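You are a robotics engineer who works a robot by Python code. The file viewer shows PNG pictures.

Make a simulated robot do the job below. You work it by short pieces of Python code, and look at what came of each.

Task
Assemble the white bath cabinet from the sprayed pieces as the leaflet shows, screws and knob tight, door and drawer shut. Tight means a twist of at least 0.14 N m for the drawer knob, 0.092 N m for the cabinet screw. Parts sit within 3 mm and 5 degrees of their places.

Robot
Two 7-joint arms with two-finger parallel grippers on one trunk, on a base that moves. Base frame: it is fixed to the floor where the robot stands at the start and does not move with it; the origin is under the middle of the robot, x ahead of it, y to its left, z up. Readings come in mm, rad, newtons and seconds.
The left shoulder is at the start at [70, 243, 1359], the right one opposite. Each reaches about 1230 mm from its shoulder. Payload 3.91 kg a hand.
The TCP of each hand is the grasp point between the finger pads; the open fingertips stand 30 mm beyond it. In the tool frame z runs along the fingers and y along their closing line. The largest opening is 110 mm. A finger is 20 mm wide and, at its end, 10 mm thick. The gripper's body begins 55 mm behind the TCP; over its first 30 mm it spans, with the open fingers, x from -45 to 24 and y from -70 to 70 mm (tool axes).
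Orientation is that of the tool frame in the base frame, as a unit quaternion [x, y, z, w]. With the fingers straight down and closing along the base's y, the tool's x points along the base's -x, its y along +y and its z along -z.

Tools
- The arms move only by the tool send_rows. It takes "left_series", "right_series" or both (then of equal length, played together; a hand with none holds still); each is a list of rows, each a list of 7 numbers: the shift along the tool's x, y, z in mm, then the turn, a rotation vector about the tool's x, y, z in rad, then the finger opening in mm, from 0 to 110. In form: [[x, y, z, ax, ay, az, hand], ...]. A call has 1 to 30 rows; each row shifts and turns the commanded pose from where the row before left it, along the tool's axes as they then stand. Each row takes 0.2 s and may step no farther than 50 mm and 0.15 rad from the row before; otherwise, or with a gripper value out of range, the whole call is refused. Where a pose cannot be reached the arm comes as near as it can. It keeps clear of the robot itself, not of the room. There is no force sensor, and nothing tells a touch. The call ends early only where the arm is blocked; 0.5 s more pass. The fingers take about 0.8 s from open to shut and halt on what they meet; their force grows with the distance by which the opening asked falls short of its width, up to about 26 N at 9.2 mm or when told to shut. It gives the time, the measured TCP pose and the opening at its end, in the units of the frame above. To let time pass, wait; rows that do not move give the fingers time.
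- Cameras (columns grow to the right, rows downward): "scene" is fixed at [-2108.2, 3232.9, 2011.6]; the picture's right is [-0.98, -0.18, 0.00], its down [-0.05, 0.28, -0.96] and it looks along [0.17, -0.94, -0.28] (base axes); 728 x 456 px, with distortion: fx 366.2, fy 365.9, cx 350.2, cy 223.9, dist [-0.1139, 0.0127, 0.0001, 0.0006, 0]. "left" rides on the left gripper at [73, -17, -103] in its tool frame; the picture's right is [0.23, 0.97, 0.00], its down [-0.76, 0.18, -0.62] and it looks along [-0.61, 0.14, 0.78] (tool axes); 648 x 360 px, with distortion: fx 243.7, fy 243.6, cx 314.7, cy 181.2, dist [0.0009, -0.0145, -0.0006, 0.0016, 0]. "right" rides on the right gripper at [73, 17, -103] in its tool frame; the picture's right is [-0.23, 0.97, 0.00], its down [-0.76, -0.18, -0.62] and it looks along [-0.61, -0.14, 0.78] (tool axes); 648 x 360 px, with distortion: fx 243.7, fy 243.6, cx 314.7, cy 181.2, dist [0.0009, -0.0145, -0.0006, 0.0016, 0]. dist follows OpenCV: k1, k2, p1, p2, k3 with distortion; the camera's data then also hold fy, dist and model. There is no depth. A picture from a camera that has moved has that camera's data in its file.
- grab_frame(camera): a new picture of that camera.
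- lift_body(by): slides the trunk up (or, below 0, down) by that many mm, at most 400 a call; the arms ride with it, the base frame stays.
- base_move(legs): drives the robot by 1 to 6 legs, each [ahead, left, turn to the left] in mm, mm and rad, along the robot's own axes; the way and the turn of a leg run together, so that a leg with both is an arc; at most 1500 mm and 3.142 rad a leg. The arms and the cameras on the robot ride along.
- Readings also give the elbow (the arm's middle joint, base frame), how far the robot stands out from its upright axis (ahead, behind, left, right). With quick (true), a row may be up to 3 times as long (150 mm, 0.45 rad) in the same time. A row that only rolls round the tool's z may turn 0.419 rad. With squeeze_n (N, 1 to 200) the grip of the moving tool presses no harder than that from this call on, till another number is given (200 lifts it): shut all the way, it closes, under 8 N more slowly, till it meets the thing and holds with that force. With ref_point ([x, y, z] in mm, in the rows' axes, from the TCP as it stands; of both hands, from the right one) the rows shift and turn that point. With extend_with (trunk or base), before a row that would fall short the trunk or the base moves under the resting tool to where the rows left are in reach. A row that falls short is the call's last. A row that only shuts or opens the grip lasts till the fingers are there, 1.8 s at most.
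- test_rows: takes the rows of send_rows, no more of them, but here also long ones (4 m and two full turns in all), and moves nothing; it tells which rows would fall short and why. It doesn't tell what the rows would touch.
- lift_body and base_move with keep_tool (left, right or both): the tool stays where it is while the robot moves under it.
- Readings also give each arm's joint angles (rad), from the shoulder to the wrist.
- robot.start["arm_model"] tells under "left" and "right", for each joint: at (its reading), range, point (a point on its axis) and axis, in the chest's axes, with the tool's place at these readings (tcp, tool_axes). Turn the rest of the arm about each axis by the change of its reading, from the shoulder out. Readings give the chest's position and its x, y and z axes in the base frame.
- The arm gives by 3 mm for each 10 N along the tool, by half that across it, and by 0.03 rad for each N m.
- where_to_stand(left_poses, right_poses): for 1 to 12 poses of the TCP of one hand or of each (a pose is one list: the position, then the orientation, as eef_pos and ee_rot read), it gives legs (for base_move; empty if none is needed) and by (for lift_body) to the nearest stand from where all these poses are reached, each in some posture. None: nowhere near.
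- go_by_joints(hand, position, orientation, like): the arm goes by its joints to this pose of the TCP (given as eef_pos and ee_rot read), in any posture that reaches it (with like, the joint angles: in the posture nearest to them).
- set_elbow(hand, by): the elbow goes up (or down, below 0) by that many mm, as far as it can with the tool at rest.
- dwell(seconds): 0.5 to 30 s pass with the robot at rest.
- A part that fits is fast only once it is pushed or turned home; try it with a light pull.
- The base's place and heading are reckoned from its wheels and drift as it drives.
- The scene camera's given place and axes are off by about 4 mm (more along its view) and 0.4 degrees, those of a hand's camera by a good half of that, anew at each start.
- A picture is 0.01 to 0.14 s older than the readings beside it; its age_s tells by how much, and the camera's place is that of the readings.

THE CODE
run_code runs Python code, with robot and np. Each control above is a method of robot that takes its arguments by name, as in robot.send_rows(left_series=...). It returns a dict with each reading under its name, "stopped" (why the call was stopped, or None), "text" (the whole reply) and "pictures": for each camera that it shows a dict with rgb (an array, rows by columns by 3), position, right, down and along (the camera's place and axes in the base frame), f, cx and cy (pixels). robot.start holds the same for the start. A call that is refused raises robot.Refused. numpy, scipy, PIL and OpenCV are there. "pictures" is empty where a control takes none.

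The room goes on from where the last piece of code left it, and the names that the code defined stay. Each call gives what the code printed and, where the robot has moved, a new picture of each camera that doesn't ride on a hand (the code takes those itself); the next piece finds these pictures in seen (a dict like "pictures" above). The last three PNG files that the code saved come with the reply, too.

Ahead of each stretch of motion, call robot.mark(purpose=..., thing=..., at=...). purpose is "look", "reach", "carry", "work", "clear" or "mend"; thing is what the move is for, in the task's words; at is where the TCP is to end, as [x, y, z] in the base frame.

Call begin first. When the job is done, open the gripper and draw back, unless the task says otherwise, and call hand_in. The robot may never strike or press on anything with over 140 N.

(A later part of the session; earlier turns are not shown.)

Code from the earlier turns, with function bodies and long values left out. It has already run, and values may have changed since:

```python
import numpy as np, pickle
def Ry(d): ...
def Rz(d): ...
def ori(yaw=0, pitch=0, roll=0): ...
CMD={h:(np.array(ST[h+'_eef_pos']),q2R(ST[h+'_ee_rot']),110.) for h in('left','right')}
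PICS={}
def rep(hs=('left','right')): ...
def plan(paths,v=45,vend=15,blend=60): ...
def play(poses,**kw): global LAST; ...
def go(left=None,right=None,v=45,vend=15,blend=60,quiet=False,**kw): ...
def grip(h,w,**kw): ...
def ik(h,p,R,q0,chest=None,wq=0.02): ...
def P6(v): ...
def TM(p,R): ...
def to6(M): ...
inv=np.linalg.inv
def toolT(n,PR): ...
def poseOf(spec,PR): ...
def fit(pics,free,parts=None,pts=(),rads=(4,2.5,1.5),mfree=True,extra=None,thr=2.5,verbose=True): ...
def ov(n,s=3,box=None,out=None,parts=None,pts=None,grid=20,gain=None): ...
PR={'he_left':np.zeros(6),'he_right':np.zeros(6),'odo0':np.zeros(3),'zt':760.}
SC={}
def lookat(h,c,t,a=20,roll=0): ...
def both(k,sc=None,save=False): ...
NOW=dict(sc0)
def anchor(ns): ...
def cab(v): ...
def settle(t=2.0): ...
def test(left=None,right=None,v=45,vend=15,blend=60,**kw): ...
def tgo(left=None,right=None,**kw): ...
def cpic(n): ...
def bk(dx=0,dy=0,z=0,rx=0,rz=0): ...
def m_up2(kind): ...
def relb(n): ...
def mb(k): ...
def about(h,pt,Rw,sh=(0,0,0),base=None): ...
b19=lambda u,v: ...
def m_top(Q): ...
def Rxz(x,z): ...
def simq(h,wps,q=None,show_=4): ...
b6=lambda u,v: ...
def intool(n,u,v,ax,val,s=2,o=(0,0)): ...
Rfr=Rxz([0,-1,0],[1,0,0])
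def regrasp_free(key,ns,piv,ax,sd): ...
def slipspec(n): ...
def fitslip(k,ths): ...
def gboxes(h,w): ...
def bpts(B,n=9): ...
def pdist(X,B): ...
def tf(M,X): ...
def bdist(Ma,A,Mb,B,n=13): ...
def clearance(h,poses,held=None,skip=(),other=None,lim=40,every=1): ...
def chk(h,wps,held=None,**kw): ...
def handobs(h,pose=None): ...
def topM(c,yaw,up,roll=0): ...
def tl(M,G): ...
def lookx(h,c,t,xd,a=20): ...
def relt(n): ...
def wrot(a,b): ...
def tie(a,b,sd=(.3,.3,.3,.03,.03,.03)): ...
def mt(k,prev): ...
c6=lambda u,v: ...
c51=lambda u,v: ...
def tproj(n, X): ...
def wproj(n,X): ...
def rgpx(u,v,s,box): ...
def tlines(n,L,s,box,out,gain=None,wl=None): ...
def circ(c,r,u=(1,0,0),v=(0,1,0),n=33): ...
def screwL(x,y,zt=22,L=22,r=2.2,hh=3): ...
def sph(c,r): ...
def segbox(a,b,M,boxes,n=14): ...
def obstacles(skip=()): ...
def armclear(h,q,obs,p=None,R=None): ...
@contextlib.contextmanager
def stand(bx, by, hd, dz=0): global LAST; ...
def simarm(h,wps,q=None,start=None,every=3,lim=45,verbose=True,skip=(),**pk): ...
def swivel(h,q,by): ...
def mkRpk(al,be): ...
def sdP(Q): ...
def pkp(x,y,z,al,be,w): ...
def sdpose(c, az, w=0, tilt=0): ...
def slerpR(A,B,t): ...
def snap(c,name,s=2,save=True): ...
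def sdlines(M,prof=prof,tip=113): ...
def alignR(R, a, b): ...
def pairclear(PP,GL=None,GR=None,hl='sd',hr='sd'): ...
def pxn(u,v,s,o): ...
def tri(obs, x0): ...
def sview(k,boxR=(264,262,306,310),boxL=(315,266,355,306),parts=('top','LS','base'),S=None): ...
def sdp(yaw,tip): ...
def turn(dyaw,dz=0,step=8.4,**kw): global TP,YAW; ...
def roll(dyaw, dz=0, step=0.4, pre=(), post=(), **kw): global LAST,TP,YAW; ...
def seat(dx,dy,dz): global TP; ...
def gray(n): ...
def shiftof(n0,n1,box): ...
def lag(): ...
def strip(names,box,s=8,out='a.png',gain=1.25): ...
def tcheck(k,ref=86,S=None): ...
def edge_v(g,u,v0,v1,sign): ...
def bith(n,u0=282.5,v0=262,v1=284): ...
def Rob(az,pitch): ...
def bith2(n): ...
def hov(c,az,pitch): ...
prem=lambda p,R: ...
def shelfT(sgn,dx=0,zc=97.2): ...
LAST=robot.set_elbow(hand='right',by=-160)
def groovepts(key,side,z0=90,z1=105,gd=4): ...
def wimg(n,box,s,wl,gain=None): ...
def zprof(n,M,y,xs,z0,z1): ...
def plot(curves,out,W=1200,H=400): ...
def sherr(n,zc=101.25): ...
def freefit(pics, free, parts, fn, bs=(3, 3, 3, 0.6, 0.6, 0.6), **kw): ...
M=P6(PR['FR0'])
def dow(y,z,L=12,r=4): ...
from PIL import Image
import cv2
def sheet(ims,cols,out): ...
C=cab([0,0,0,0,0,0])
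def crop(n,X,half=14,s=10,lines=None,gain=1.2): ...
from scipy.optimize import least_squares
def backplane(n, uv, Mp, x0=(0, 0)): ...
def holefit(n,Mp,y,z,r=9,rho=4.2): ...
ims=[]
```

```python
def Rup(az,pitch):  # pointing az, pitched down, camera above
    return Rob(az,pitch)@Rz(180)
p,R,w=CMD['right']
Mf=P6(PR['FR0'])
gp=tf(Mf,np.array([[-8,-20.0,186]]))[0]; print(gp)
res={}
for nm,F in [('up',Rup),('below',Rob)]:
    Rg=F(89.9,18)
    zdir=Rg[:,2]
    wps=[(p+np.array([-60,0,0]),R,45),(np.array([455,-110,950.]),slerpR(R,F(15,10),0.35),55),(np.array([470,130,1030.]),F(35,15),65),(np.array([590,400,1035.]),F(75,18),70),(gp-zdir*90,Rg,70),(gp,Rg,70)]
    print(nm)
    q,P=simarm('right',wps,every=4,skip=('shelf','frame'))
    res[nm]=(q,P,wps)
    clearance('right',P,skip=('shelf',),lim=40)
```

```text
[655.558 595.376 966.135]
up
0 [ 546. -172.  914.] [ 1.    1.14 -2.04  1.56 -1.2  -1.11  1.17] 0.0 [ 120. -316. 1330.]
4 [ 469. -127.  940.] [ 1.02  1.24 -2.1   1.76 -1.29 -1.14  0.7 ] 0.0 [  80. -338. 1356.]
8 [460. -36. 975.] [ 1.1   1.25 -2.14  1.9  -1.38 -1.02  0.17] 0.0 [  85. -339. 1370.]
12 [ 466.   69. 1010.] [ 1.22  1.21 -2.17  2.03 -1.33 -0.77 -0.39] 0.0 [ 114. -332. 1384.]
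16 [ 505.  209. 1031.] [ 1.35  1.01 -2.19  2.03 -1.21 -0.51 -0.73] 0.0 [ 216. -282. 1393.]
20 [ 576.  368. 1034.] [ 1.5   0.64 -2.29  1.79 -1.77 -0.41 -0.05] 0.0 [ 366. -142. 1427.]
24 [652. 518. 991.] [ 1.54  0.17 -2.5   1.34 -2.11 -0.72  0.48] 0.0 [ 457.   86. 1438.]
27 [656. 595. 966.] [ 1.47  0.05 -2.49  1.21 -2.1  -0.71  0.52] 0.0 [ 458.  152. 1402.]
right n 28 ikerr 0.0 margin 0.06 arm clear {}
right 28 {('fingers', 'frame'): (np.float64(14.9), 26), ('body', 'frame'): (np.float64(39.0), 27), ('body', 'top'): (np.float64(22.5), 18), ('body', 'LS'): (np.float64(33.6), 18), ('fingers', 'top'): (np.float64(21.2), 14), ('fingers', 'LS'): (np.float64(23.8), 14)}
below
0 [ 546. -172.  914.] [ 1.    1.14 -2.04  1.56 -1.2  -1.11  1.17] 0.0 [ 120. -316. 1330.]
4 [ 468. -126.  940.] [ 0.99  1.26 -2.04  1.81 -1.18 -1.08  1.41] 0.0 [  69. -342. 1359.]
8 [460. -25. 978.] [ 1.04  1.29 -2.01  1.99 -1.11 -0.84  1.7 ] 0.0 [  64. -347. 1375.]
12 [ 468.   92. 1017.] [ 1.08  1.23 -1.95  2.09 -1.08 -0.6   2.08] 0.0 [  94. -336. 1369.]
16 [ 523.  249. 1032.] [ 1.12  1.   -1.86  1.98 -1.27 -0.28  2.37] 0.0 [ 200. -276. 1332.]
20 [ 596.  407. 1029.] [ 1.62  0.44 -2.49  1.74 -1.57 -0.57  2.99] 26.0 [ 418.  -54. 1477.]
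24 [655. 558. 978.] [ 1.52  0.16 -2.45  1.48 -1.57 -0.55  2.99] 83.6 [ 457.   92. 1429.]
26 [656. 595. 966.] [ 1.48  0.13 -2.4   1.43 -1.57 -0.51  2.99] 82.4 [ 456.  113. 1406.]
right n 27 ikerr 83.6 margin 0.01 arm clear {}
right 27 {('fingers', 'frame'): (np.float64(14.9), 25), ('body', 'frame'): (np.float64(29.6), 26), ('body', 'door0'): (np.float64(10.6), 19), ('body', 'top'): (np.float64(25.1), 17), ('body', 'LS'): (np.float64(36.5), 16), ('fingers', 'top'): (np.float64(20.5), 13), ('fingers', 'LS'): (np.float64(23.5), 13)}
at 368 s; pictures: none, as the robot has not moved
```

```python
Rg=Rup(89.9,18); zdir=Rg[:,2]
p,R,w=CMD['right']
wpsA=[(p+np.array([-62,0,0]),R,45),(np.array([445,-110,955.]),slerpR(R,Rup(15,10),0.35),55),(np.array([450,130,1045.]),Rup(35,15),65),(np.array([585,400,1045.]),Rup(75,18),70),(gp-zdir*100,Rg,70)]
q,P=simarm('right',wpsA+[(gp,Rg,70)],every=100,skip=('shelf','frame'))
clearance('right',P,skip=('shelf',),lim=40)
print([ (j['range']) for j in robot.start['arm_model']['right']['joints']] if 'joints' in robot.start['arm_model']['right'] else robot.start['arm_model']['right'].keys())
G0=inv(TM(gp,Rg))@Mf
def frT(x,y,z,yaw,G=None):
    Tt=P6(np.array([x,y,z,0,0,yaw],float))@inv(G0 if G is None else G)
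    return (Tt[:3,3],Tt[:3,:3],0)
wpsB=[frT(635.8,603.2,838,89.9),frT(560,560,860,58),frT(470,450,860,14),frT(470,250,850,0),frT(485,20,825,0),frT(505,-72.6,775,0.09),frT(545.9,-72.6,763.5,0.09)]
q2,P2=simarm('right',wpsB,q=q,start=(gp,Rg,0),every=4,skip=('shelf','frame'))
clearance('right',P2[:-3],held=('frame',G0),skip=('shelf',),lim=45,other=handobs('left'))
tgo(right=wpsA+[(gp,Rg,70)],v=48)
```

```text
0 [ 546. -172.  914.] [ 1.    1.14 -2.04  1.56 -1.2  -1.11  1.17] 0.0 [ 120. -316. 1330.]
27 [656. 595. 966.] [ 1.47  0.05 -2.48  1.21 -2.11 -0.7   0.52] 0.0 [ 458.  150. 1401.]
right n 28 ikerr 0.0 margin 0.06 arm clear {}
right 28 {('fingers', 'frame'): (np.float64(14.9), 26), ('body', 'frame'): (np.float64(39.0), 27), ('body', 'top'): (np.float64(31.3), 18), ('fingers', 'top'): (np.float64(39.7), 14)}
dict_keys(['at', 'range', 'point', 'axis', 'slides', 'tcp', 'tool_axes'])
0 [656. 595. 983.] [ 1.5   0.06 -2.47  1.24 -2.1  -0.69  0.53] 0.0 [ 460.  145. 1416.]
4 [ 594.  556. 1040.] [ 1.55  0.27 -2.34  1.69 -1.09 -0.52 -0.46] 0.0 [ 448.   38. 1446.]
8 [ 521.  487. 1046.] [ 1.58  0.27 -2.43  1.99 -0.42 -1.12 -0.86] 0.0 [ 448.   37. 1462.]
12 [ 466.  370. 1043.] [ 1.49  0.39 -2.42  2.16 -0.24 -1.59 -0.89] 0.0 [ 425.  -25. 1416.]
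16 [ 464.  197. 1032.] [ 1.54  0.66 -2.56  2.21 -0.35 -1.56 -0.81] 0.0 [ 357. -156. 1439.]
20 [ 476.   25. 1012.] [ 1.54  1.05 -2.56  2.12 -0.62 -1.21 -0.83] 0.0 [ 202. -297. 1442.]
24 [524. -93. 953.] [ 1.48  1.1  -2.54  1.86 -0.78 -1.   -0.63] 0.0 [ 173. -312. 1428.]
25 [538. -93. 950.] [ 1.48  1.08 -2.53  1.83 -0.77 -0.99 -0.62] 0.0 [ 183. -306. 1426.]
right n 26 ikerr 0.0 margin 0.01 arm clear {}
right 23 {('fingers', 'DV'): (np.float64(31.9), 22), ('fingers', 'top'): (np.float64(35.4), 21), ('frame', 'table'): (np.float64(34.4), 22), ('frame', 'frame'): (np.float64(-7.9), 0), ('frame', 'door0'): (np.float64(23.8), 11), ('frame', 'rack'): (np.float64(-0.4), 0), ('fingers', 'frame'): (np.float64(-7.9), 3), ('body', 'frame'): (np.float64(35.6), 1)}
right pos [651.8 592.6 966.5] err [-3.8 -2.8  0.4] rot err deg [ 0.1  -0.18  0.07] w 70.0 j [1.415, 0.168, -2.3, 1.278, -2.327, -0.59, 0.578] elb [454.7, 100.1, 1378.6]
t 374.8 stopped None trunk [-928.0, 12.0] base [-141.7, 409.8, -0.02]
at 375 s; pictures: scene
```

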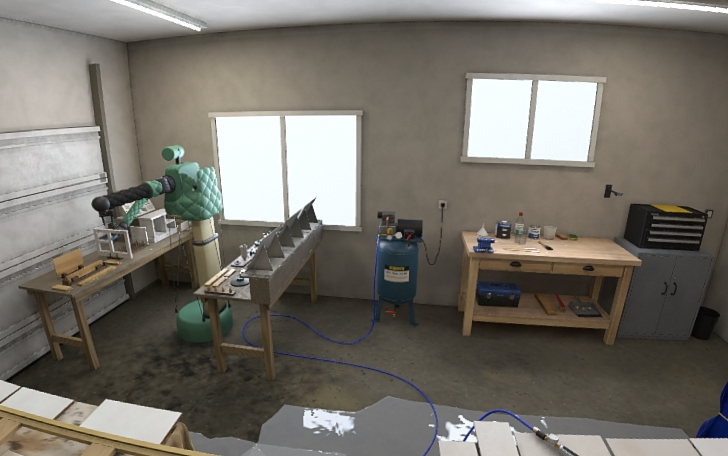

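```python
NOW['shelf']=('on','base0','cSH')
settle(1.0)
both(122)
ov('R122',2,out='a.png'); ov('L122',2,out='b.png')
print([k for k in PICS if not (k[0] in 'LR' and k[1:].isdigit())])
sc=robot.grab_frame(camera='scene')['pictures']['scene']['rgb']
Image.fromarray(cv2.resize(sc[185:265,85:205],None,fx=9,fy=9,interpolation=cv2.INTER_CUBIC)).save('c.png')
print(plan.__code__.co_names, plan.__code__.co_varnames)
```

```text
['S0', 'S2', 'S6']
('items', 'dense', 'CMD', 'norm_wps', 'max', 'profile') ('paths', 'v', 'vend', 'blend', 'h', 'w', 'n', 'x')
at 375 s; pictures: a.png, b.png, c.png
```

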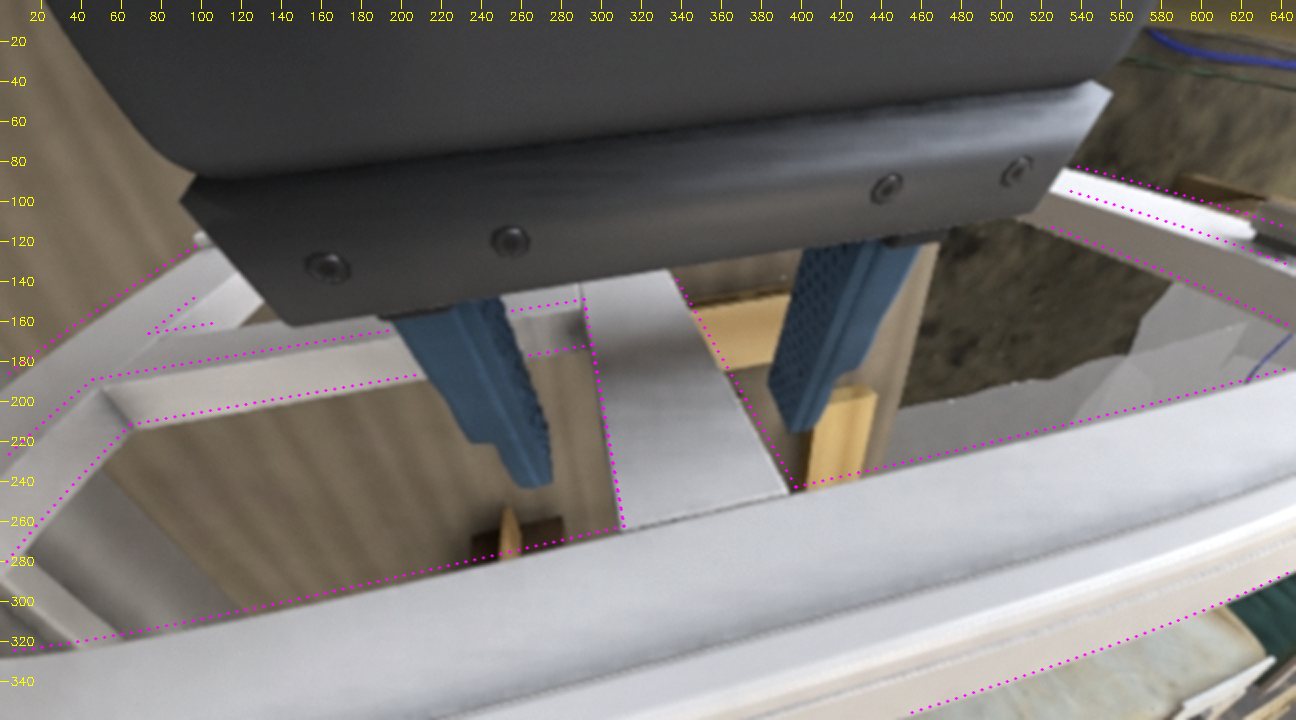

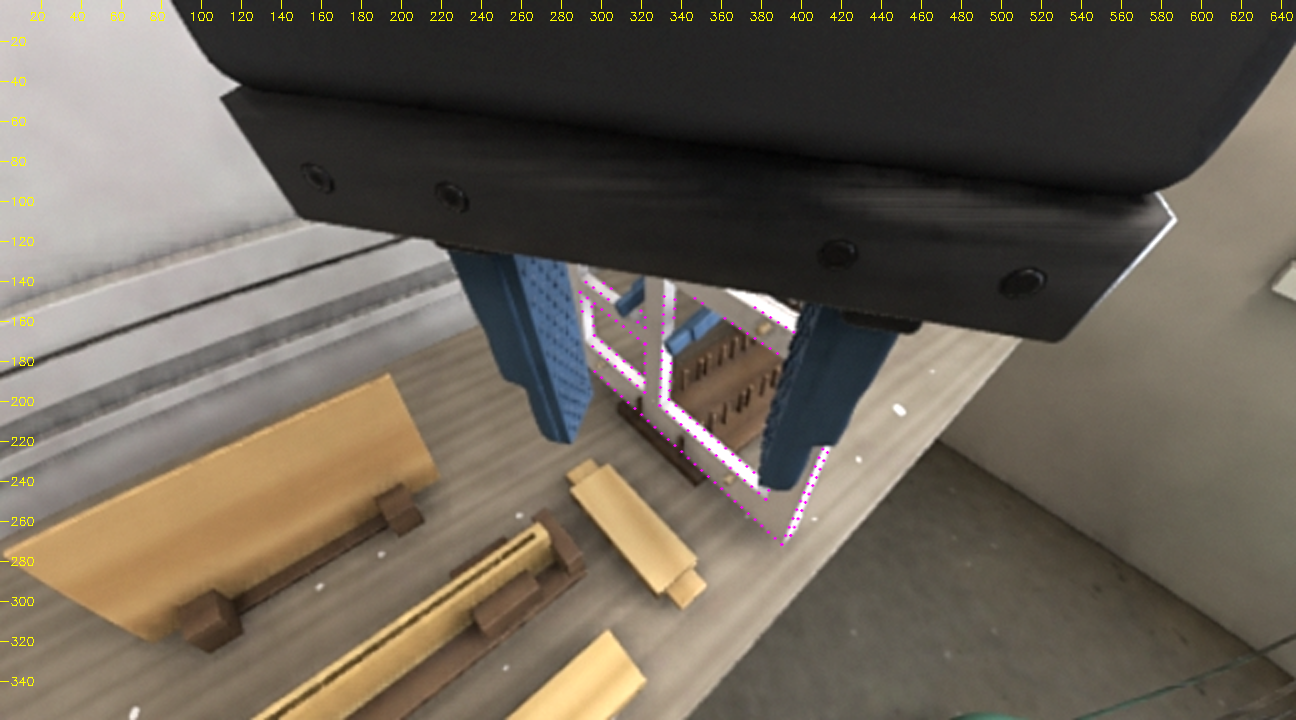

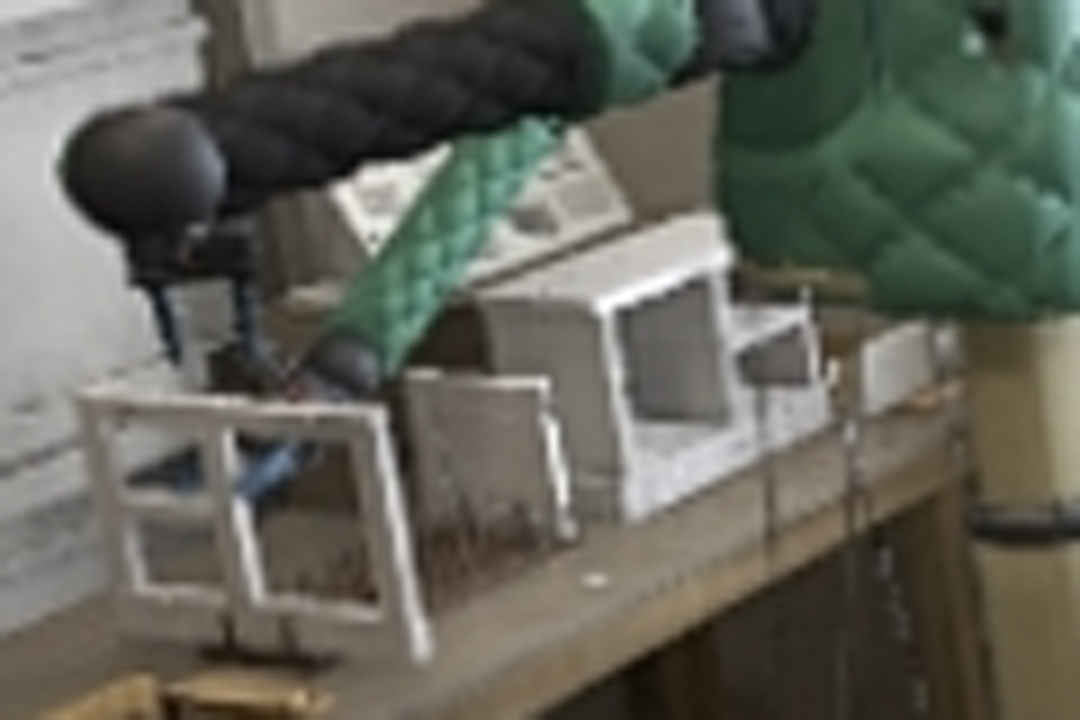

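```python
pcs=[robot.grab_frame(camera='scene')['pictures']['scene'] for i in range(6)]
avg=np.mean([p_['rgb'].astype(float) for p_ in pcs],0)
pc=pcs[0]
def sproj(X):
    Rm=np.array([pc['right'],pc['down'],pc['along']]); t=-Rm@np.array(pc['position'])
    K=np.array([[pc['f'],0,pc['cx']],[0,pc['fy'],pc['cy']],[0,0,1]])
    Xc=(np.array(X,float)@Rm.T+t)
    return cv2.projectPoints(Xc.reshape(-1,1,3),np.zeros(3),np.zeros(3),K,np.array(pc['dist'],float))[0].reshape(-1,2)
x0,y0,s=130,200,20
im=cv2.resize(np.clip(avg[y0:y0+50,x0:x0+62],0,255).astype(np.uint8),None,fx=s,fy=s,interpolation=cv2.INTER_CUBIC)
im2=im.copy()
C=cab([0,0,0,0,0,0])
Ls=[[(0,200,-50.5),(0,-200,-50.5),(0,-200,0),(0,200,0),(0,200,-50.5)],[(0,200,218),(0,-200,218),(170,-200,218),(170,200,218),(0,200,218)],[(0,187,0),(0,187,200)],[(0,-20,0),(0,-20,200)],[(0,-180,0),(0,-180,200)],[(0,-27,108),(0,-172,108)]]
for L in Ls:
    u=(sproj(tf(C,np.array(L,float)))-[x0,y0]+0.5)*s
    cv2.polylines(im2,[u.astype(np.int32)],False,(255,0,0),1)
u=(sproj(tf(C,np.array([(-40,-27,108),(-40,-172,108)],float)))-[x0,y0]+0.5)*s
cv2.polylines(im2,[u.astype(np.int32)],False,(0,0,255),1)
Image.fromarray(im2).save('a.png')
```

```text
at 375 s; pictures: a.png
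```

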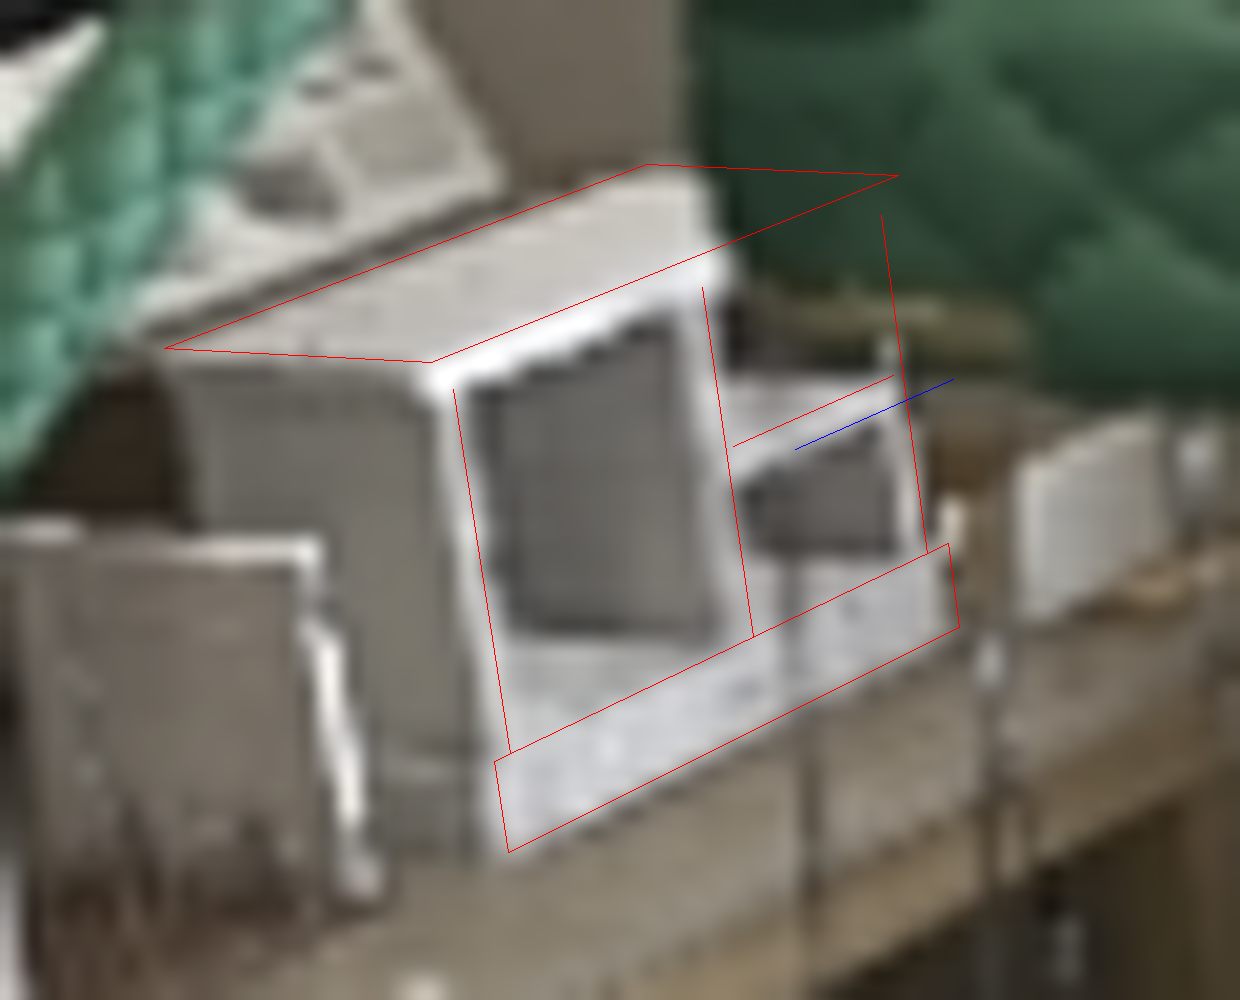

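```python
fit(['R122','L122'],{'FR0':(1.5,1.5,1,.4,.4,.4)},parts=['frame'],rads=(6,4,2.5,1.5))
print(PR['m_R122'])
ov('R122',2,out='a.png')
Tt=toolT('R122',PR)
print('tool in frame',np.round(to6(inv(P6(PR['FR0']))@Tt),2), np.round(inv(P6(PR['FR0']))@Tt,3))
print('target',np.round(inv(G0),3))
anchor(['R122'])
```

```text
R122 frame:504/0.21 pts [] m [-0.3  -0.56 -1.76 -0.01 -0.2   0.01]
L122 frame:173/0.16 pts [0.1, 0.1, 0.1, 0.1] m [-0.42  0.31 -0.57 -0.08  0.03  0.11]
  FR0 [635.67 603.38 780.13  -0.17   0.07  89.96] +- [0.44 0.43 0.58 0.12 0.12 0.1 ]
[-0.304 -0.562 -1.759 -0.005 -0.195  0.015]
tool in frame [ -7.43 -16.57 187.01 145.52   0.22 105.73] [[  0.309   0.001   0.951  -7.425]
 [  0.003  -1.     -0.    -16.567]
 [  0.951   0.003  -0.309 187.012]
 [  0.      0.      0.      1.   ]]
target [[  0.308  -0.      0.951  -8.   ]
 [ -0.001  -1.      0.    -20.   ]
 [  0.951  -0.001  -0.308 186.   ]
 [  0.      0.      0.      1.   ]]
right true-cmd [-3.52  1.07  1.04] [-0.15 -0.24  0.1 ]
at 375 s; pictures: a.png
```

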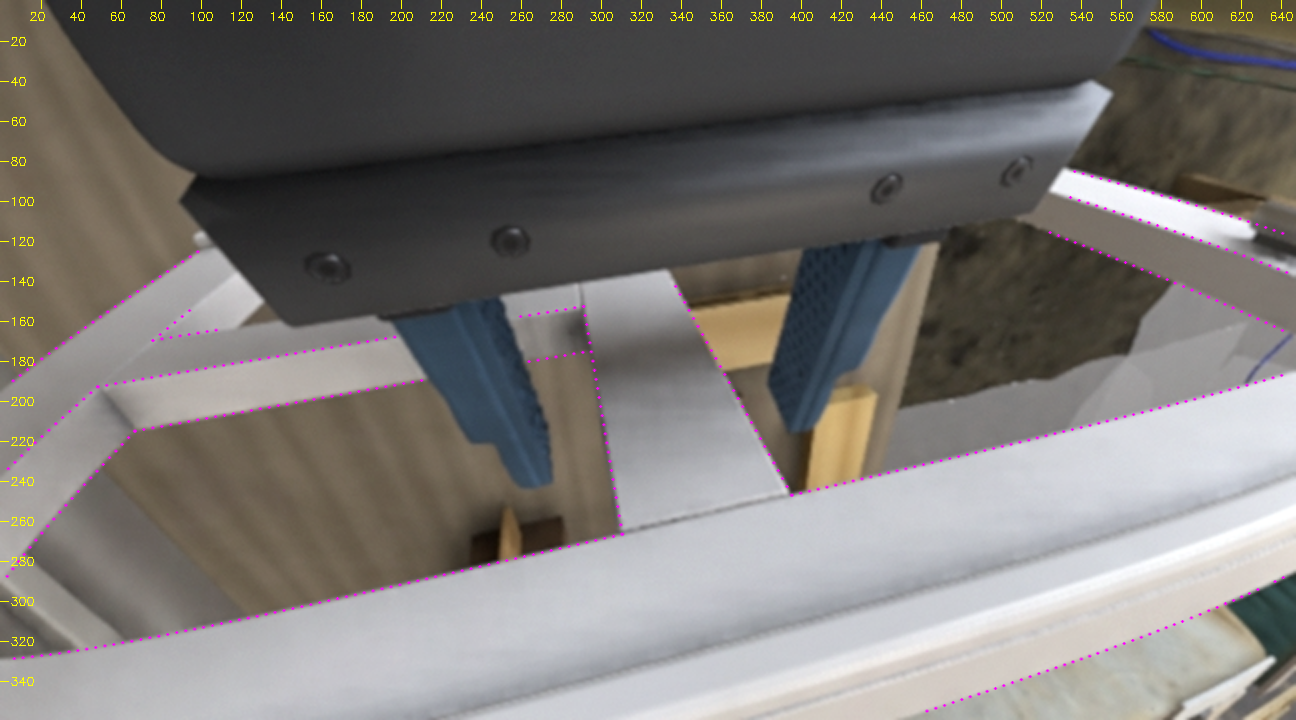

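```python
Mf=P6(PR['FR0'])
Gt=np.eye(4); Gt[:3,:3]=inv(G0)[:3,:3]; Gt[:3,3]=[-7.5,-20.6,183.5]
Tg=Mf@Gt
print(np.round(Tg[:3,3]-CMD['right'][0],2))
robot.mark(purpose='reach',thing='front frame',at=[round(float(x)) for x in Tg[:3,3]])
go(right=[(Tg[:3,3],Tg[:3,:3],42)],v=4,vend=3,quiet=True)
grip('right',0)
rep(('right',))
settle(1.0)
both(123)
ov('R123',2,out='a.png')
```

```text
[ 4.04 -0.09 -3.51]
right pos [657.5 591.8 963.9] err [ 1.4 -4.6  0.2] rot err deg [ 0.09 -0.02 -0.36] w 30.0 j [1.415, 0.164, -2.306, 1.262, -2.327, -0.597, 0.586] elb [455.1, 99.1, 1374.8]
t 376.6 stopped None trunk [-928.0, 12.0] base [-141.7, 409.7, -0.02]
right pos [657.5 591.8 963.9] err [ 1.4 -4.6  0.2] rot err deg [ 0.09 -0.02 -0.36] w 30.0 j [1.415, 0.164, -2.306, 1.262, -2.327, -0.597, 0.586] elb [455.1, 99.1, 1374.8]
t 376.6 stopped None trunk [-928.0, 12.0] base [-141.7, 409.7, -0.02]
at 377 s; pictures: scene, a.png
```

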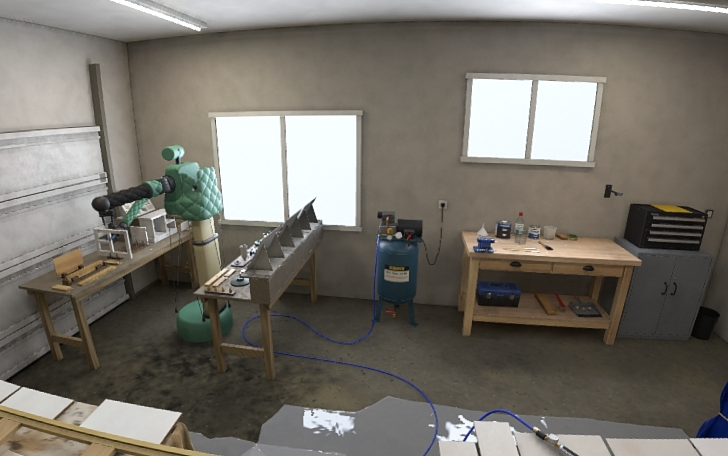

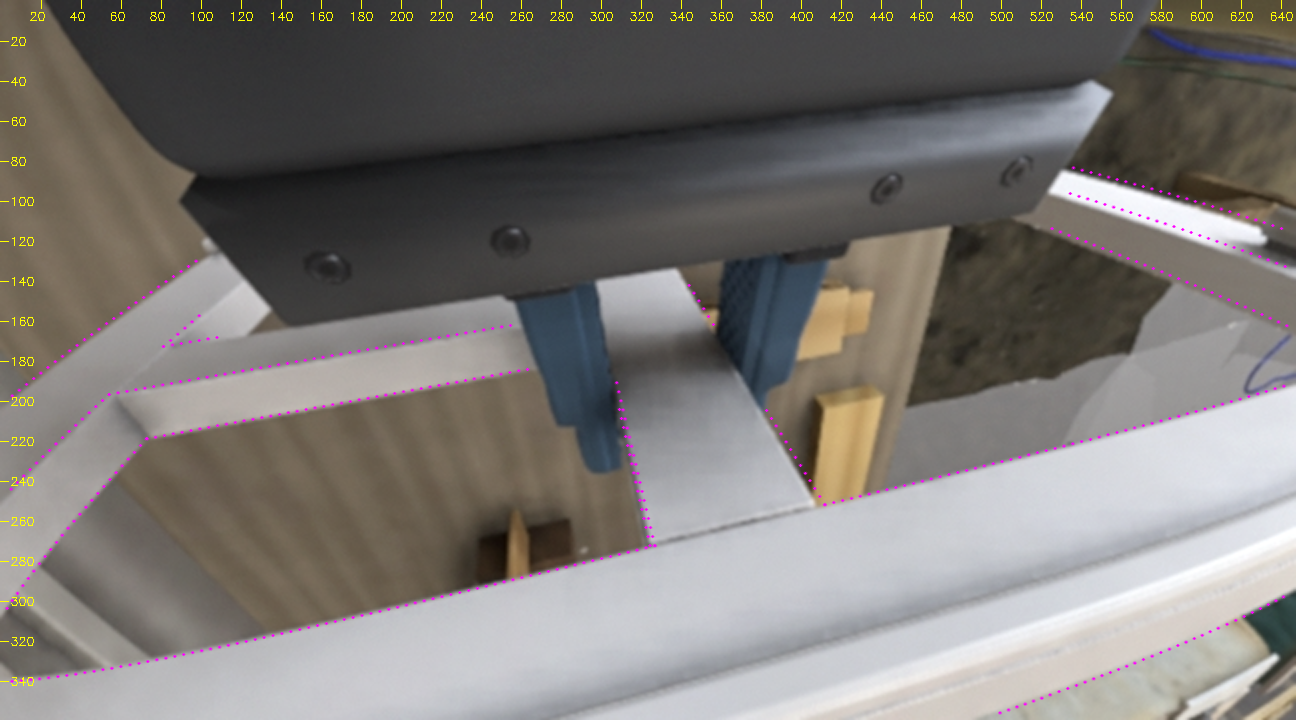

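```python
fit(['R123','L123'],{},parts=['frame'],rads=(6,4,2.5,1.5))
PR['gFR']=np.array(to6(inv(toolT('R123',PR))@P6(PR['FR0'])))
NOW['frame']=('held','right','gFR')
both(124)
print(SC['R124']['frame'],SC['L124']['frame'])
fit(['R124','L124'],{'gFR':(1.5,1.5,1.5,.5,.5,.5)},parts=['frame'],rads=(4,2.5,1.5))
print(np.round(inv(P6(PR['gFR'])),3))
print(np.round(to6(poseOf(SC['R124']['frame'],PR)),2))
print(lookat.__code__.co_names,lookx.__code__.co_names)
r=lookx('left',np.array([530,280,1080.]),np.array([535,100,930.]),np.array([1,0,0.]),20)
print(r)
```

```text
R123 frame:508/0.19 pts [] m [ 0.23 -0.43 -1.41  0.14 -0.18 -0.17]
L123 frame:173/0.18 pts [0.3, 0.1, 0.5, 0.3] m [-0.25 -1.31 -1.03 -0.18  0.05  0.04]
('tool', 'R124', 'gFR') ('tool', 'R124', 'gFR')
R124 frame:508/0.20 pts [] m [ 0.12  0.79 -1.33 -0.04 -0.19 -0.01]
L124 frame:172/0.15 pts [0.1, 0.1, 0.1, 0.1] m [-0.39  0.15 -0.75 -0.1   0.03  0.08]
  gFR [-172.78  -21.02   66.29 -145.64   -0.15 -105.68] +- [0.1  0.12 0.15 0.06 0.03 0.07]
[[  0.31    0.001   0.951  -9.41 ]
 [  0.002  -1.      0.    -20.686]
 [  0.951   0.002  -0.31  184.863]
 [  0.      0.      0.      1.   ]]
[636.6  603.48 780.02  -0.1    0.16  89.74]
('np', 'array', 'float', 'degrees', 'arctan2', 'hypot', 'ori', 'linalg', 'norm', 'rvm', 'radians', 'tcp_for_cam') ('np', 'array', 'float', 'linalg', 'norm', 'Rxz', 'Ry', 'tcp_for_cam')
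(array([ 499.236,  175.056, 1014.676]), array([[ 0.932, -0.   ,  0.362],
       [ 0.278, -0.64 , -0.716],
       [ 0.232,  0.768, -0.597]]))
at 377 s; pictures: none, as the robot has not moved
```

```python
anchor(['R124','L124'])
G=P6(PR['gFR'])
def frT(x,y,z,yaw):
    Tt=P6(np.array([x,y,z,0,0,yaw],float))@inv(G)
    return (Tt[:3,3],Tt[:3,:3],0)
p,R,w=CMD['right']
lift=(p+np.array([0,0,30]),R,0)
wR=[lift,(p+np.array([-2,-1,75]),R,0),frT(560,560,872,58),frT(462,450,865,14),frT(462,250,850,0),frT(470,20,825,0),frT(480,-72.6,790,0.09)]
pl,Rl=lookx('left',np.array([510,325,1105.]),np.array([535,110,930.]),np.array([1,0,0.]),14)
print(pl,Rl)
pL,RL,wL=CMD['left']
wL_=[(np.array([415,700,1225.]),slerpR(RL,Rl,0.25),70),(np.array([440,450,1200.]),slerpR(RL,Rl,0.7),100),(pl,Rl,110)]
PP=plan({'left':wL_,'right':wR},v=36,vend=12)
print(type(PP), len(PP['right']))
qL,PL=simarm('left',wL_,every=5,skip=('shelf','frame'))
qR,PRr=simarm('right',wR,every=5,skip=('shelf','frame'))
for i in range(0,len(PP['right'])):
    if i%2==0:
        print(i,np.round(PP['right'][i][0]),np.round(PP['left'][i][0]),end=' ')
        clearance('right',[PP['right'][i]],held=('frame',G),skip=('shelf','frame'),lim=70,other=handobs('left',PP['left'][i]))
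clearance('left',PP['left'],skip=('frame',),lim=70)
```

```text
right true-cmd [ 1.3  -1.86  1.23] [-0.14 -0.08 -0.18]
left true-cmd [ 2.57  0.71 -1.09] [-0.09  0.16 -0.02]
[ 474.835  220.232 1041.643] [[ 0.945  0.     0.328]
 [ 0.254 -0.631 -0.733]
 [ 0.207  0.776 -0.596]]
<class 'dict'> 31
0 [ 411.  803. 1202.] [ 1.28  1.44 -1.48  2.3   1.4  -1.29 -0.12] 0.0 [  49. 1186. 1455.]
5 [ 420.  654. 1220.] [ 1.28  1.25 -1.49  2.44  1.11 -1.16 -0.32] 0.0 [ 143. 1154. 1426.]
10 [ 438.  476. 1201.] [ 1.24  0.93 -1.56  2.4   0.76 -1.   -0.58] 0.0 [ 277. 1062. 1368.]
15 [ 465.  288. 1089.] [ 1.15  0.57 -1.7   2.1   0.46 -0.74 -0.88] 0.0 [ 371.  911. 1284.]
18 [ 475.  220. 1042.] [ 1.14  0.44 -1.76  1.94  0.41 -0.61 -0.99] 0.0 [ 394.  848. 1265.]
left n 19 ikerr 0.0 margin 0.07 arm clear {}
0 [657. 594. 983.] [ 1.43  0.15 -2.32  1.25 -2.33 -0.6   0.62] 0.0 [ 457.  109. 1385.]
5 [ 581.  546. 1054.] [ 0.81  0.51 -1.35  1.79 -2.64  0.31  0.42] 0.0 [ 286.  -66. 1153.]
10 [ 482.  452. 1051.] [-0.28 -0.39 -0.19  2.11 -2.85  0.76 -0.73] 12.0 [-171.  386.  995.]
15 [ 454.  246. 1036.] [-0.34 -0.39  0.09  2.23 -2.85  0.67 -0.64] 13.5 [-199.  377.  997.]
20 [ 460.   27. 1012.] [-0.24 -0.1   0.37  2.15 -2.57  0.74 -0.58] 0.0 [-169.  216.  951.]
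24 [471. -93. 975.] [-0.23  0.1   0.45  1.98 -2.32  0.68 -0.65] 0.0 [-163.  103.  953.]
right n 25 ikerr 29.3 margin 0.01 arm clear {}
0 [657. 594. 979.] [ 411.  808. 1201.] right 1 {('frame', 'table'): (np.float64(32.9), 0), ('frame', 'rack'): (np.float64(-1.2), 0)}
2 [ 650.  590. 1039.] [ 412.  777. 1208.] right 1 {('frame', 'rack'): (np.float64(36.5), 0)}
4 [ 619.  570. 1047.] [ 413.  742. 1215.] right 1 {('frame', 'rack'): (np.float64(44.6), 0)}
6 [ 587.  550. 1054.] [ 415.  707. 1221.] right 1 {('frame', 'rack'): (np.float64(50.6), 0), ('frame', 'left'): (np.float64(55.0), 0)}
8 [ 556.  524. 1056.] [ 418.  668. 1221.] right 1 {('frame', 'rack'): (np.float64(52.7), 0), ('frame', 'left'): (np.float64(37.2), 0)}
10 [ 524.  493. 1054.] [ 422.  626. 1218.] right 1 {('frame', 'rack'): (np.float64(51.0), 0), ('frame', 'left'): (np.float64(32.5), 0)}
12 [ 493.  462. 1052.] [ 427.  585. 1213.] right 1 {('frame', 'rack'): (np.float64(49.6), 0), ('frame', 'door0'): (np.float64(62.6), 0), ('frame', 'left'): (np.float64(29.2), 0)}
14 [ 464.  418. 1049.] [ 431.  543. 1209.] right 1 {('frame', 'door0'): (np.float64(28.8), 0), ('frame', 'left'): (np.float64(22.8), 0)}
16 [ 456.  349. 1044.] [ 435.  501. 1205.] right 1 {('frame', 'door0'): (np.float64(61.1), 0), ('frame', 'left'): (np.float64(19.2), 0)}
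18 [ 454.  279. 1039.] [ 440.  457. 1196.] right 1 {('frame', 'left'): (np.float64(12.2), 0)}
20 [ 454.  210. 1032.] [ 446.  411. 1173.] right 1 {('frame', 'left'): (np.float64(-1.1), 0)}
22 [ 456.  140. 1025.] [ 453.  367. 1143.] right 1 {('fingers', 'LS'): (np.float64(61.2), 0), ('fingers', 'top'): (np.float64(57.9), 0), ('frame', 'left'): (np.float64(17.3), 0)}
24 [ 458.   70. 1018.] [ 459.  325. 1114.] right 1 {('fingers', 'LS'): (np.float64(59.0), 0), ('fingers', 'top'): (np.float64(55.5), 0), ('frame', 'left'): (np.float64(33.0), 0)}
26 [ 461.    1. 1007.] [ 466.  282. 1084.] right 1 {('fingers', 'top'): (np.float64(52.9), 0), ('frame', 'table'): (np.float64(61.2), 0), ('frame', 'left'): (np.float64(15.5), 0)}
28 [467. -64. 986.] [ 472.  240. 1055.] right 1 {('fingers', 'DV'): (np.float64(47.6), 0), ('fingers', 'top'): (np.float64(54.3), 0), ('frame', 'table'): (np.float64(40.1), 0), ('frame', 'drawer'): (np.float64(68.6), 0), ('frame', 'base'): (np.float64(68.9), 0), ('frame', 'LS'): (np.float64(69.0), 0), ('frame', 'DV'): (np.float64(68.5), 0), ('frame', 'RS'): (np.float64(68.9), 0), ('frame', 'top'): (np.float64(68.5), 0), ('frame', 'left'): (np.float64(23.5), 0)}
30 [471. -93. 975.] [ 475.  220. 1042.] right 1 {('fingers', 'DV'): (np.float64(43.2), 0), ('fingers', 'top'): (np.float64(58.5), 0), ('frame', 'table'): (np.float64(29.0), 0), ('frame', 'drawer'): (np.float64(43.4), 0), ('frame', 'base'): (np.float64(65.9), 0), ('frame', 'LS'): (np.float64(65.9), 0), ('frame', 'DV'): (np.float64(65.3), 0), ('frame', 'RS'): (np.float64(65.6), 0), ('frame', 'top'): (np.float64(65.5), 0), ('frame', 'holder'): (np.float64(42.7), 0), ('frame', 'left'): (np.float64(30.6), 0)}
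left 31 {('fingers', 'door0'): (np.float64(53.4), 30)}
at 377 s; pictures: none, as the robot has not moved
```

```python
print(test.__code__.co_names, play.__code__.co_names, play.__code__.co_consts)
print(robot.start['arm_model']['right']['range'])
PR_=plan({'right':wR},v=40,vend=12)['right']
PL_=plan({'left':wL_},v=45,vend=12)['left']
print(len(PR_),len(PL_))
k=12
PLL=[CMD['left']]*k+list(PL_)
n=max(len(PLL),len(PR_))
PRR=list(PR_)+[PR_[-1]]*(n-len(PR_)); PLL=PLL+[PLL[-1]]*(n-len(PLL))
print(n)
for i in range(0,n,1):
    if i%2==0:
        print(i,np.round(PRR[i][0]),np.round(PLL[i][0]),end=' ')
        clearance('right',[PRR[i]],held=('frame',G),skip=('shelf','frame','rack','table','top','LS','DV','RS','base'),lim=70,other=handobs('left',PLL[i]))
q=np.array(LAST['right_joint angles'])
for i,ps in enumerate(plan({'right':wR},v=10,vend=10)['right']):
    r=ik('right',ps[0],ps[1],q)
    q=r[0] if isinstance(r,tuple) else r
    if i%8==0: print(i,np.round(ps[0]),np.round(q,2))
print(test(right=wR,v=40,vend=12))
```

```text
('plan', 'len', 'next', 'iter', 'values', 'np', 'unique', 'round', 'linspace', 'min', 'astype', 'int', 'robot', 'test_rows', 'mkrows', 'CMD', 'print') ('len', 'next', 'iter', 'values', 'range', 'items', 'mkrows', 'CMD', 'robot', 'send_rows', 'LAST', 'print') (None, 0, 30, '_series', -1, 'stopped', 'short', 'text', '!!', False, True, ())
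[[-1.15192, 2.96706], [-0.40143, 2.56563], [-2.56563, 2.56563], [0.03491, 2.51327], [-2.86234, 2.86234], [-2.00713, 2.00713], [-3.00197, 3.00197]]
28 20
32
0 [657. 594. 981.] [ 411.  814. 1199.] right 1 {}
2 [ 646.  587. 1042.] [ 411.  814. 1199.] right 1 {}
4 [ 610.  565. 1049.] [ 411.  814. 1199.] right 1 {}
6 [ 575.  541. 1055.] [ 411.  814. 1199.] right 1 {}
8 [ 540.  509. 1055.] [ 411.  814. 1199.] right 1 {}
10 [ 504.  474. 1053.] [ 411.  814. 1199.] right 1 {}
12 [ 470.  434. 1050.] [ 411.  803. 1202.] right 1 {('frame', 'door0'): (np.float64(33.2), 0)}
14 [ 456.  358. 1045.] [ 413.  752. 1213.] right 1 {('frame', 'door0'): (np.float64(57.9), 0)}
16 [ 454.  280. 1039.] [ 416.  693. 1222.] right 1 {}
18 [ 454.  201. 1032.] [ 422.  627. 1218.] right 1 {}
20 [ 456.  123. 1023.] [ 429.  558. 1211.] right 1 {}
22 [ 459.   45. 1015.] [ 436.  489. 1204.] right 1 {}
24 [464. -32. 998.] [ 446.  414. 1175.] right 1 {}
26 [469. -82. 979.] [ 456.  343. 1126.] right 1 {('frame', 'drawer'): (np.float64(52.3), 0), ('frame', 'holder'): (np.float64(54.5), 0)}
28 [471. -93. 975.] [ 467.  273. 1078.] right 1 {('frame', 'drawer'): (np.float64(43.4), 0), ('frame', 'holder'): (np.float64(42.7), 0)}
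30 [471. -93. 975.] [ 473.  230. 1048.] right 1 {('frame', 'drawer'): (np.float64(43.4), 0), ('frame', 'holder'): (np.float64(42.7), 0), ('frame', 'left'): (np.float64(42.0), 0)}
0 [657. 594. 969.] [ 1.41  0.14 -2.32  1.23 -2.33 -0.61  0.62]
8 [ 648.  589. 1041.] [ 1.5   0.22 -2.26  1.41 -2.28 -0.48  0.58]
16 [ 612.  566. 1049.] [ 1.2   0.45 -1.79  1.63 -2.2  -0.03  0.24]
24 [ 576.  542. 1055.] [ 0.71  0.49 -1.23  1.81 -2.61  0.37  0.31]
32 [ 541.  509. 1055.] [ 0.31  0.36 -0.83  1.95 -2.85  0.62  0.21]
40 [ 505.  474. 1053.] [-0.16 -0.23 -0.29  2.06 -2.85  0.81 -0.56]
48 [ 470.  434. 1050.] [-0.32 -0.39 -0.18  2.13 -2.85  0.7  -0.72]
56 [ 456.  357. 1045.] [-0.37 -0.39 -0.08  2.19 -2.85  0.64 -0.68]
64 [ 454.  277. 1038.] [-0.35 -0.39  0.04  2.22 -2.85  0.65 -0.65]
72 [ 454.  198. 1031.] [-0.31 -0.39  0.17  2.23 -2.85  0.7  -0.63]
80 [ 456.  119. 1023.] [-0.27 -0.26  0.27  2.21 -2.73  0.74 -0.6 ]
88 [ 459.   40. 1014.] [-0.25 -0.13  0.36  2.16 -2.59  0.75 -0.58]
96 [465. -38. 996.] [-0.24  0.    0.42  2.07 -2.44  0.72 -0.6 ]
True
at 377 s; pictures: scene
```

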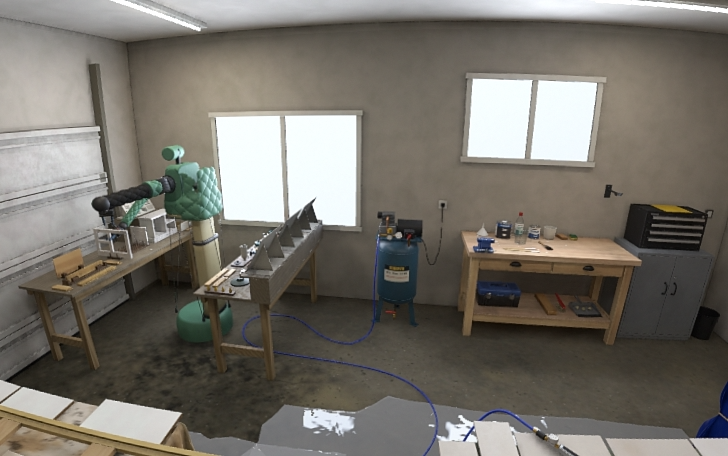

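```python
q00=np.array(LAST['right_joint angles'])
def simq(wps,q0=None,v=22):
    q=q00.copy() if q0 is None else np.array(q0)
    Q=[];E=[]
    P=plan({'right':wps},v=v,vend=v)['right']
    for ps in P:
        r=ik('right',ps[0],ps[1],q); q=r[0] if isinstance(r,tuple) else r
        Q.append(q)
    return np.array(Q),P
lift1=(p+np.array([0,0,25]),R,0); lift2=(p+np.array([-3,-1,62]),R,0)
cands={
'A':[frT(540,570,850,85),frT(440,520,835,65),frT(420,430,820,30),frT(450,300,815,3)],
'B':[frT(540,580,850,88),frT(420,520,835,75),frT(390,420,820,45),frT(440,280,815,8)],
'C':[frT(540,580,850,88),frT(400,500,835,80),frT(340,380,820,60),frT(400,200,815,20)],
'D':[frT(540,570,850,80),frT(450,500,830,50),frT(450,420,815,15),frT(460,280,815,0)],
}
for k_,c_ in cands.items():
    wps=[lift1,lift2]+c_+[frT(470,20,810,0),frT(480,-72.6,790,0.09)]
    Q,P=simq(wps)
    print(k_,len(P),'min|q6|',np.abs(Q[:,5]).min().round(2),'end',Q[-1].round(2),'min',Q.min(0).round(2),'maxstep',np.abs(np.diff(Q,axis=0)).max().round(2))
    clearance('right',P[3:],held=('frame',G),skip=('shelf','frame','table','top','LS','DV','RS','base','holder','drawer'),lim=60)
print(LAST['stands out'])
```

```text
A 47 min|q6| 0.02 end [-0.24  0.13  0.43  1.98 -2.33  0.65 -0.61] min [-0.4  -0.39 -2.32  1.24 -2.85 -0.61 -0.68] maxstep 0.18
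right 44 {('frame', 'door0'): (np.float64(27.1), 19), ('frame', 'rack'): (np.float64(11.4), 13)}
B 47 min|q6| 0.01 end [-0.3   0.27  0.33  1.98 -2.41  0.54 -0.4 ] min [-0.39 -0.16 -2.32  1.24 -2.85 -0.61 -0.46] maxstep 0.15
right 44 {('frame', 'rack'): (np.float64(12.4), 12), ('frame', 'door0'): (np.float64(22.8), 19)}
C 45 min|q6| 0.01 end [-0.37  0.51  0.17  1.98 -2.71  0.38  0.11] min [-0.42  0.14 -2.32  1.24 -2.85 -0.61  0.07] maxstep 0.12
right 42 {('frame', 'rack'): (np.float64(15.4), 12), ('frame', 'door0'): (np.float64(33.8), 19)}
D 47 min|q6| 0.03 end [-0.24  0.13  0.43  1.98 -2.33  0.65 -0.61] min [-0.39 -0.39 -2.32  1.24 -2.85 -0.61 -0.73] maxstep 0.2
right 44 {('frame', 'door0'): (np.float64(26.0), 19), ('frame', 'rack'): (np.float64(10.0), 13)}
[865.0, 270.0, 866.0, 395.0]
at 377 s; pictures: none, as the robot has not moved
```

```python
def frT2(x,y,z,yaw,tilt=0):
    p_,R_,_=frT(x,y,z,yaw)
    ax=R_[:,1]
    from scipy.spatial.transform import Rotation as Rr
    Rt=Rr.from_rotvec(np.radians(tilt)*ax).as_matrix()@R_
    return (p_,Rt,0)
print('tilt sign', frT2(500,0,800,0,10)[1][:,2])
cands={
'high':[frT(630,560,960,89),frT(600,400,1000,80),frT(500,230,1000,50),frT(420,100,960,15)],
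'high2':[frT(630,560,960,89),frT(560,400,1000,85),frT(420,230,995,60),frT(400,80,930,20)],
'low t10':[frT2(540,570,855,80,5),frT2(450,500,850,50,12),frT2(450,420,840,15,10),frT2(460,280,830,0,4)],
'low t20':[frT2(540,570,855,80,10),frT2(450,500,850,50,20),frT2(450,420,840,15,15),frT2(460,280,830,0,4)],
'orig':[frT2(560,560,865,58,0),frT2(462,450,860,14,0),frT2(462,250,850,0,0)],
'orig t15':[frT2(560,560,865,58,15),frT2(462,450,860,14,10),frT2(462,250,850,0,0)],
}
for by in (0,30,60):
  q0=q00 if by==0 else swivel('right',q00,by)
  q0=q0[0] if isinstance(q0,tuple) else q0
  print('by',by,np.round(q0,2))
  for k_,c_ in cands.items():
    wps=[lift1,lift2]+c_+[frT(470,0,830,0),frT(480,-72.6,790,0.09)]
    Q,P=simq(wps,q0)
    print('  ',k_,len(P),'min|q6|',np.abs(Q[:,5]).min().round(2),'end',Q[-1].round(2),'maxstep',np.abs(np.diff(Q,axis=0)).max().round(2))
```

```text
tilt sign [ 0.99  0.   -0.14]
by 0 [ 1.42  0.16 -2.31  1.26 -2.33 -0.6   0.59]
   high 46 min|q6| 0.02 end [-0.37  0.54  0.15  1.98 -2.77  0.37  0.19] maxstep 0.19
   high2 48 min|q6| 0.02 end [-0.37  0.55  0.14  1.98 -2.78  0.37  0.21] maxstep 0.28
   low t10 48 min|q6| 0.02 end [-0.25  0.14  0.42  1.98 -2.33  0.64 -0.6 ] maxstep 0.2
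   low t20 48 min|q6| 0.02 end [-0.25  0.14  0.42  1.98 -2.34  0.64 -0.59] maxstep 0.19
   orig 47 min|q6| 0.0 end [-0.23  0.1   0.45  1.98 -2.32  0.68 -0.65] maxstep 0.22
   orig t15 48 min|q6| 0.02 end [-0.23  0.1   0.45  1.98 -2.32  0.68 -0.65] maxstep 0.19
by 30 [ 1.48  0.1  -2.45  1.26 -2.12 -0.68  0.49]
   high 46 min|q6| 0.26 end [ 1.49  1.23 -2.53  1.98 -0.83 -1.   -0.7 ] maxstep 0.19
   high2 48 min|q6| 0.22 end [ 1.47  1.24 -2.51  1.98 -0.83 -0.99 -0.71] maxstep 0.16
   low t10 48 min|q6| 0.35 end [ 1.17  1.32 -2.13  1.98 -0.85 -0.9  -0.81] maxstep 0.24
   low t20 48 min|q6| 0.45 end [ 0.98  1.34 -1.91  1.98 -0.85 -0.86 -0.86] maxstep 0.17
   orig 47 min|q6| 0.29 end [ 1.5   1.22 -2.55  1.98 -0.83 -1.01 -0.69] maxstep 0.34
   orig t15 48 min|q6| 0.39 end [ 1.13  1.32 -2.09  1.98 -0.85 -0.89 -0.82] maxstep 0.19
by 60 [ 1.52  0.04 -2.56  1.27 -1.97 -0.74  0.43]
   high 46 min|q6| 0.44 end [ 1.49  1.23 -2.53  1.98 -0.83 -1.   -0.7 ] maxstep 0.12
   high2 48 min|q6| 0.34 end [ 1.47  1.24 -2.51  1.98 -0.83 -0.99 -0.71] maxstep 0.13
   low t10 48 min|q6| 0.54 end [ 1.39  1.27 -2.4   1.98 -0.84 -0.96 -0.74] maxstep 0.18
   low t20 48 min|q6| 0.61 end [ 1.23  1.31 -2.2   1.98 -0.85 -0.91 -0.8 ] maxstep 0.15
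   orig 47 min|q6| 0.46 end [ 1.5   1.22 -2.55  1.98 -0.83 -1.01 -0.69] maxstep 0.21
   orig t15 48 min|q6| 0.56 end [ 1.38  1.27 -2.39  1.98 -0.84 -0.96 -0.75] maxstep 0.14
at 377 s; pictures: none, as the robot has not moved
```

```python
wR=[lift1,lift2,frT2(548,575,858,68,8),frT2(462,510,858,35,10),frT2(445,410,850,6,5),frT2(455,230,835,0,0),frT(470,10,815,0),frT(480,-72.6,790,0.09)]
q0=swivel('right',q00,45); q0=q0[0] if isinstance(q0,tuple) else q0
Q,P=simq(wR,q0)
print('min|q6|',np.abs(Q[:,5]).min().round(2),'end',Q[-1].round(2),'maxstep',np.abs(np.diff(Q,axis=0)).max().round(2))
clearance('right',P[3:],held=('frame',G),skip=('shelf','frame'),lim=60)
_=simarm('right',wR,q=q0,every=5,skip=('shelf','frame'))
PR_=plan({'right':wR},v=36,vend=12)['right']
PL_=plan({'left':wL_},v=45,vend=12)['left']
print(len(PR_),len(PL_))
k=14
PLL=[CMD['left']]*k+list(PL_)
n=max(len(PLL),len(PR_))
PRR=list(PR_)+[PR_[-1]]*(n-len(PR_)); PLL=PLL+[PLL[-1]]*(n-len(PLL))
print(n)
for i in range(0,n,3):
    print(i,np.round(PRR[i][0]),np.round(PLL[i][0]),end=' ')
    clearance('right',[PRR[i]],held=('frame',G),skip=('shelf','frame','rack','table','top','LS','DV','RS','base','door0','holder','drawer'),lim=90,other=handobs('left',PLL[i]))
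```

```text
min|q6| 0.5 end [ 1.44  1.25 -2.46  1.98 -0.84 -0.98 -0.72] maxstep 0.19
right 45 {('fingers', 'DV'): (np.float64(43.2), 44), ('fingers', 'top'): (np.float64(54.8), 41), ('frame', 'table'): (np.float64(29.0), 44), ('frame', 'drawer'): (np.float64(43.4), 44), ('frame', 'holder'): (np.float64(42.7), 44), ('frame', 'door0'): (np.float64(31.5), 20), ('frame', 'rack'): (np.float64(25.5), 0)}
0 [657. 594. 983.] [ 1.53  0.04 -2.53  1.25 -2.02 -0.72  0.48] 0.0 [ 467.  160. 1429.]
5 [ 543.  543. 1043.] [ 1.5   0.32 -2.34  1.82 -1.   -0.77 -0.63] 0.0 [ 443.   17. 1420.]
10 [ 454.  446. 1039.] [ 1.35  0.4  -2.3   2.11 -0.53 -1.47 -1.04] 0.0 [ 414.  -24. 1347.]
15 [ 444.  250. 1023.] [ 1.34  0.7  -2.33  2.22 -0.44 -1.6  -0.99] 0.0 [ 335. -163. 1358.]
20 [ 458.   29. 1003.] [ 1.48  1.08 -2.52  2.14 -0.66 -1.22 -0.85] 0.0 [ 189. -300. 1429.]
24 [471. -93. 975.] [ 1.51  1.22 -2.55  1.98 -0.83 -1.01 -0.69] 0.0 [ 121. -333. 1439.]
right n 25 ikerr 0.0 margin 0.01 arm clear {}
31 20
34
0 [657. 594. 979.] [ 411.  814. 1199.] right 1 {}
3 [ 615.  578. 1034.] [ 411.  814. 1199.] right 1 {}
6 [ 549.  547. 1042.] [ 411.  814. 1199.] right 1 {}
9 [ 495.  509. 1043.] [ 411.  814. 1199.] right 1 {}
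12 [ 458.  459. 1041.] [ 411.  814. 1199.] right 1 {}
15 [ 441.  388. 1035.] [ 412.  781. 1207.] right 1 {}
18 [ 442.  283. 1026.] [ 416.  693. 1222.] right 1 {}
21 [ 448.  178. 1017.] [ 426.  592. 1214.] right 1 {}
24 [ 455.   73. 1008.] [ 436.  489. 1204.] right 1 {}
27 [463. -31. 993.] [ 451.  379. 1151.] right 1 {}
30 [471. -93. 975.] [ 467.  273. 1078.] right 1 {}
33 [471. -93. 975.] [ 475.  220. 1042.] right 1 {('frame', 'left'): (np.float64(30.6), 0)}
at 377 s; pictures: none, as the robot has not moved
```

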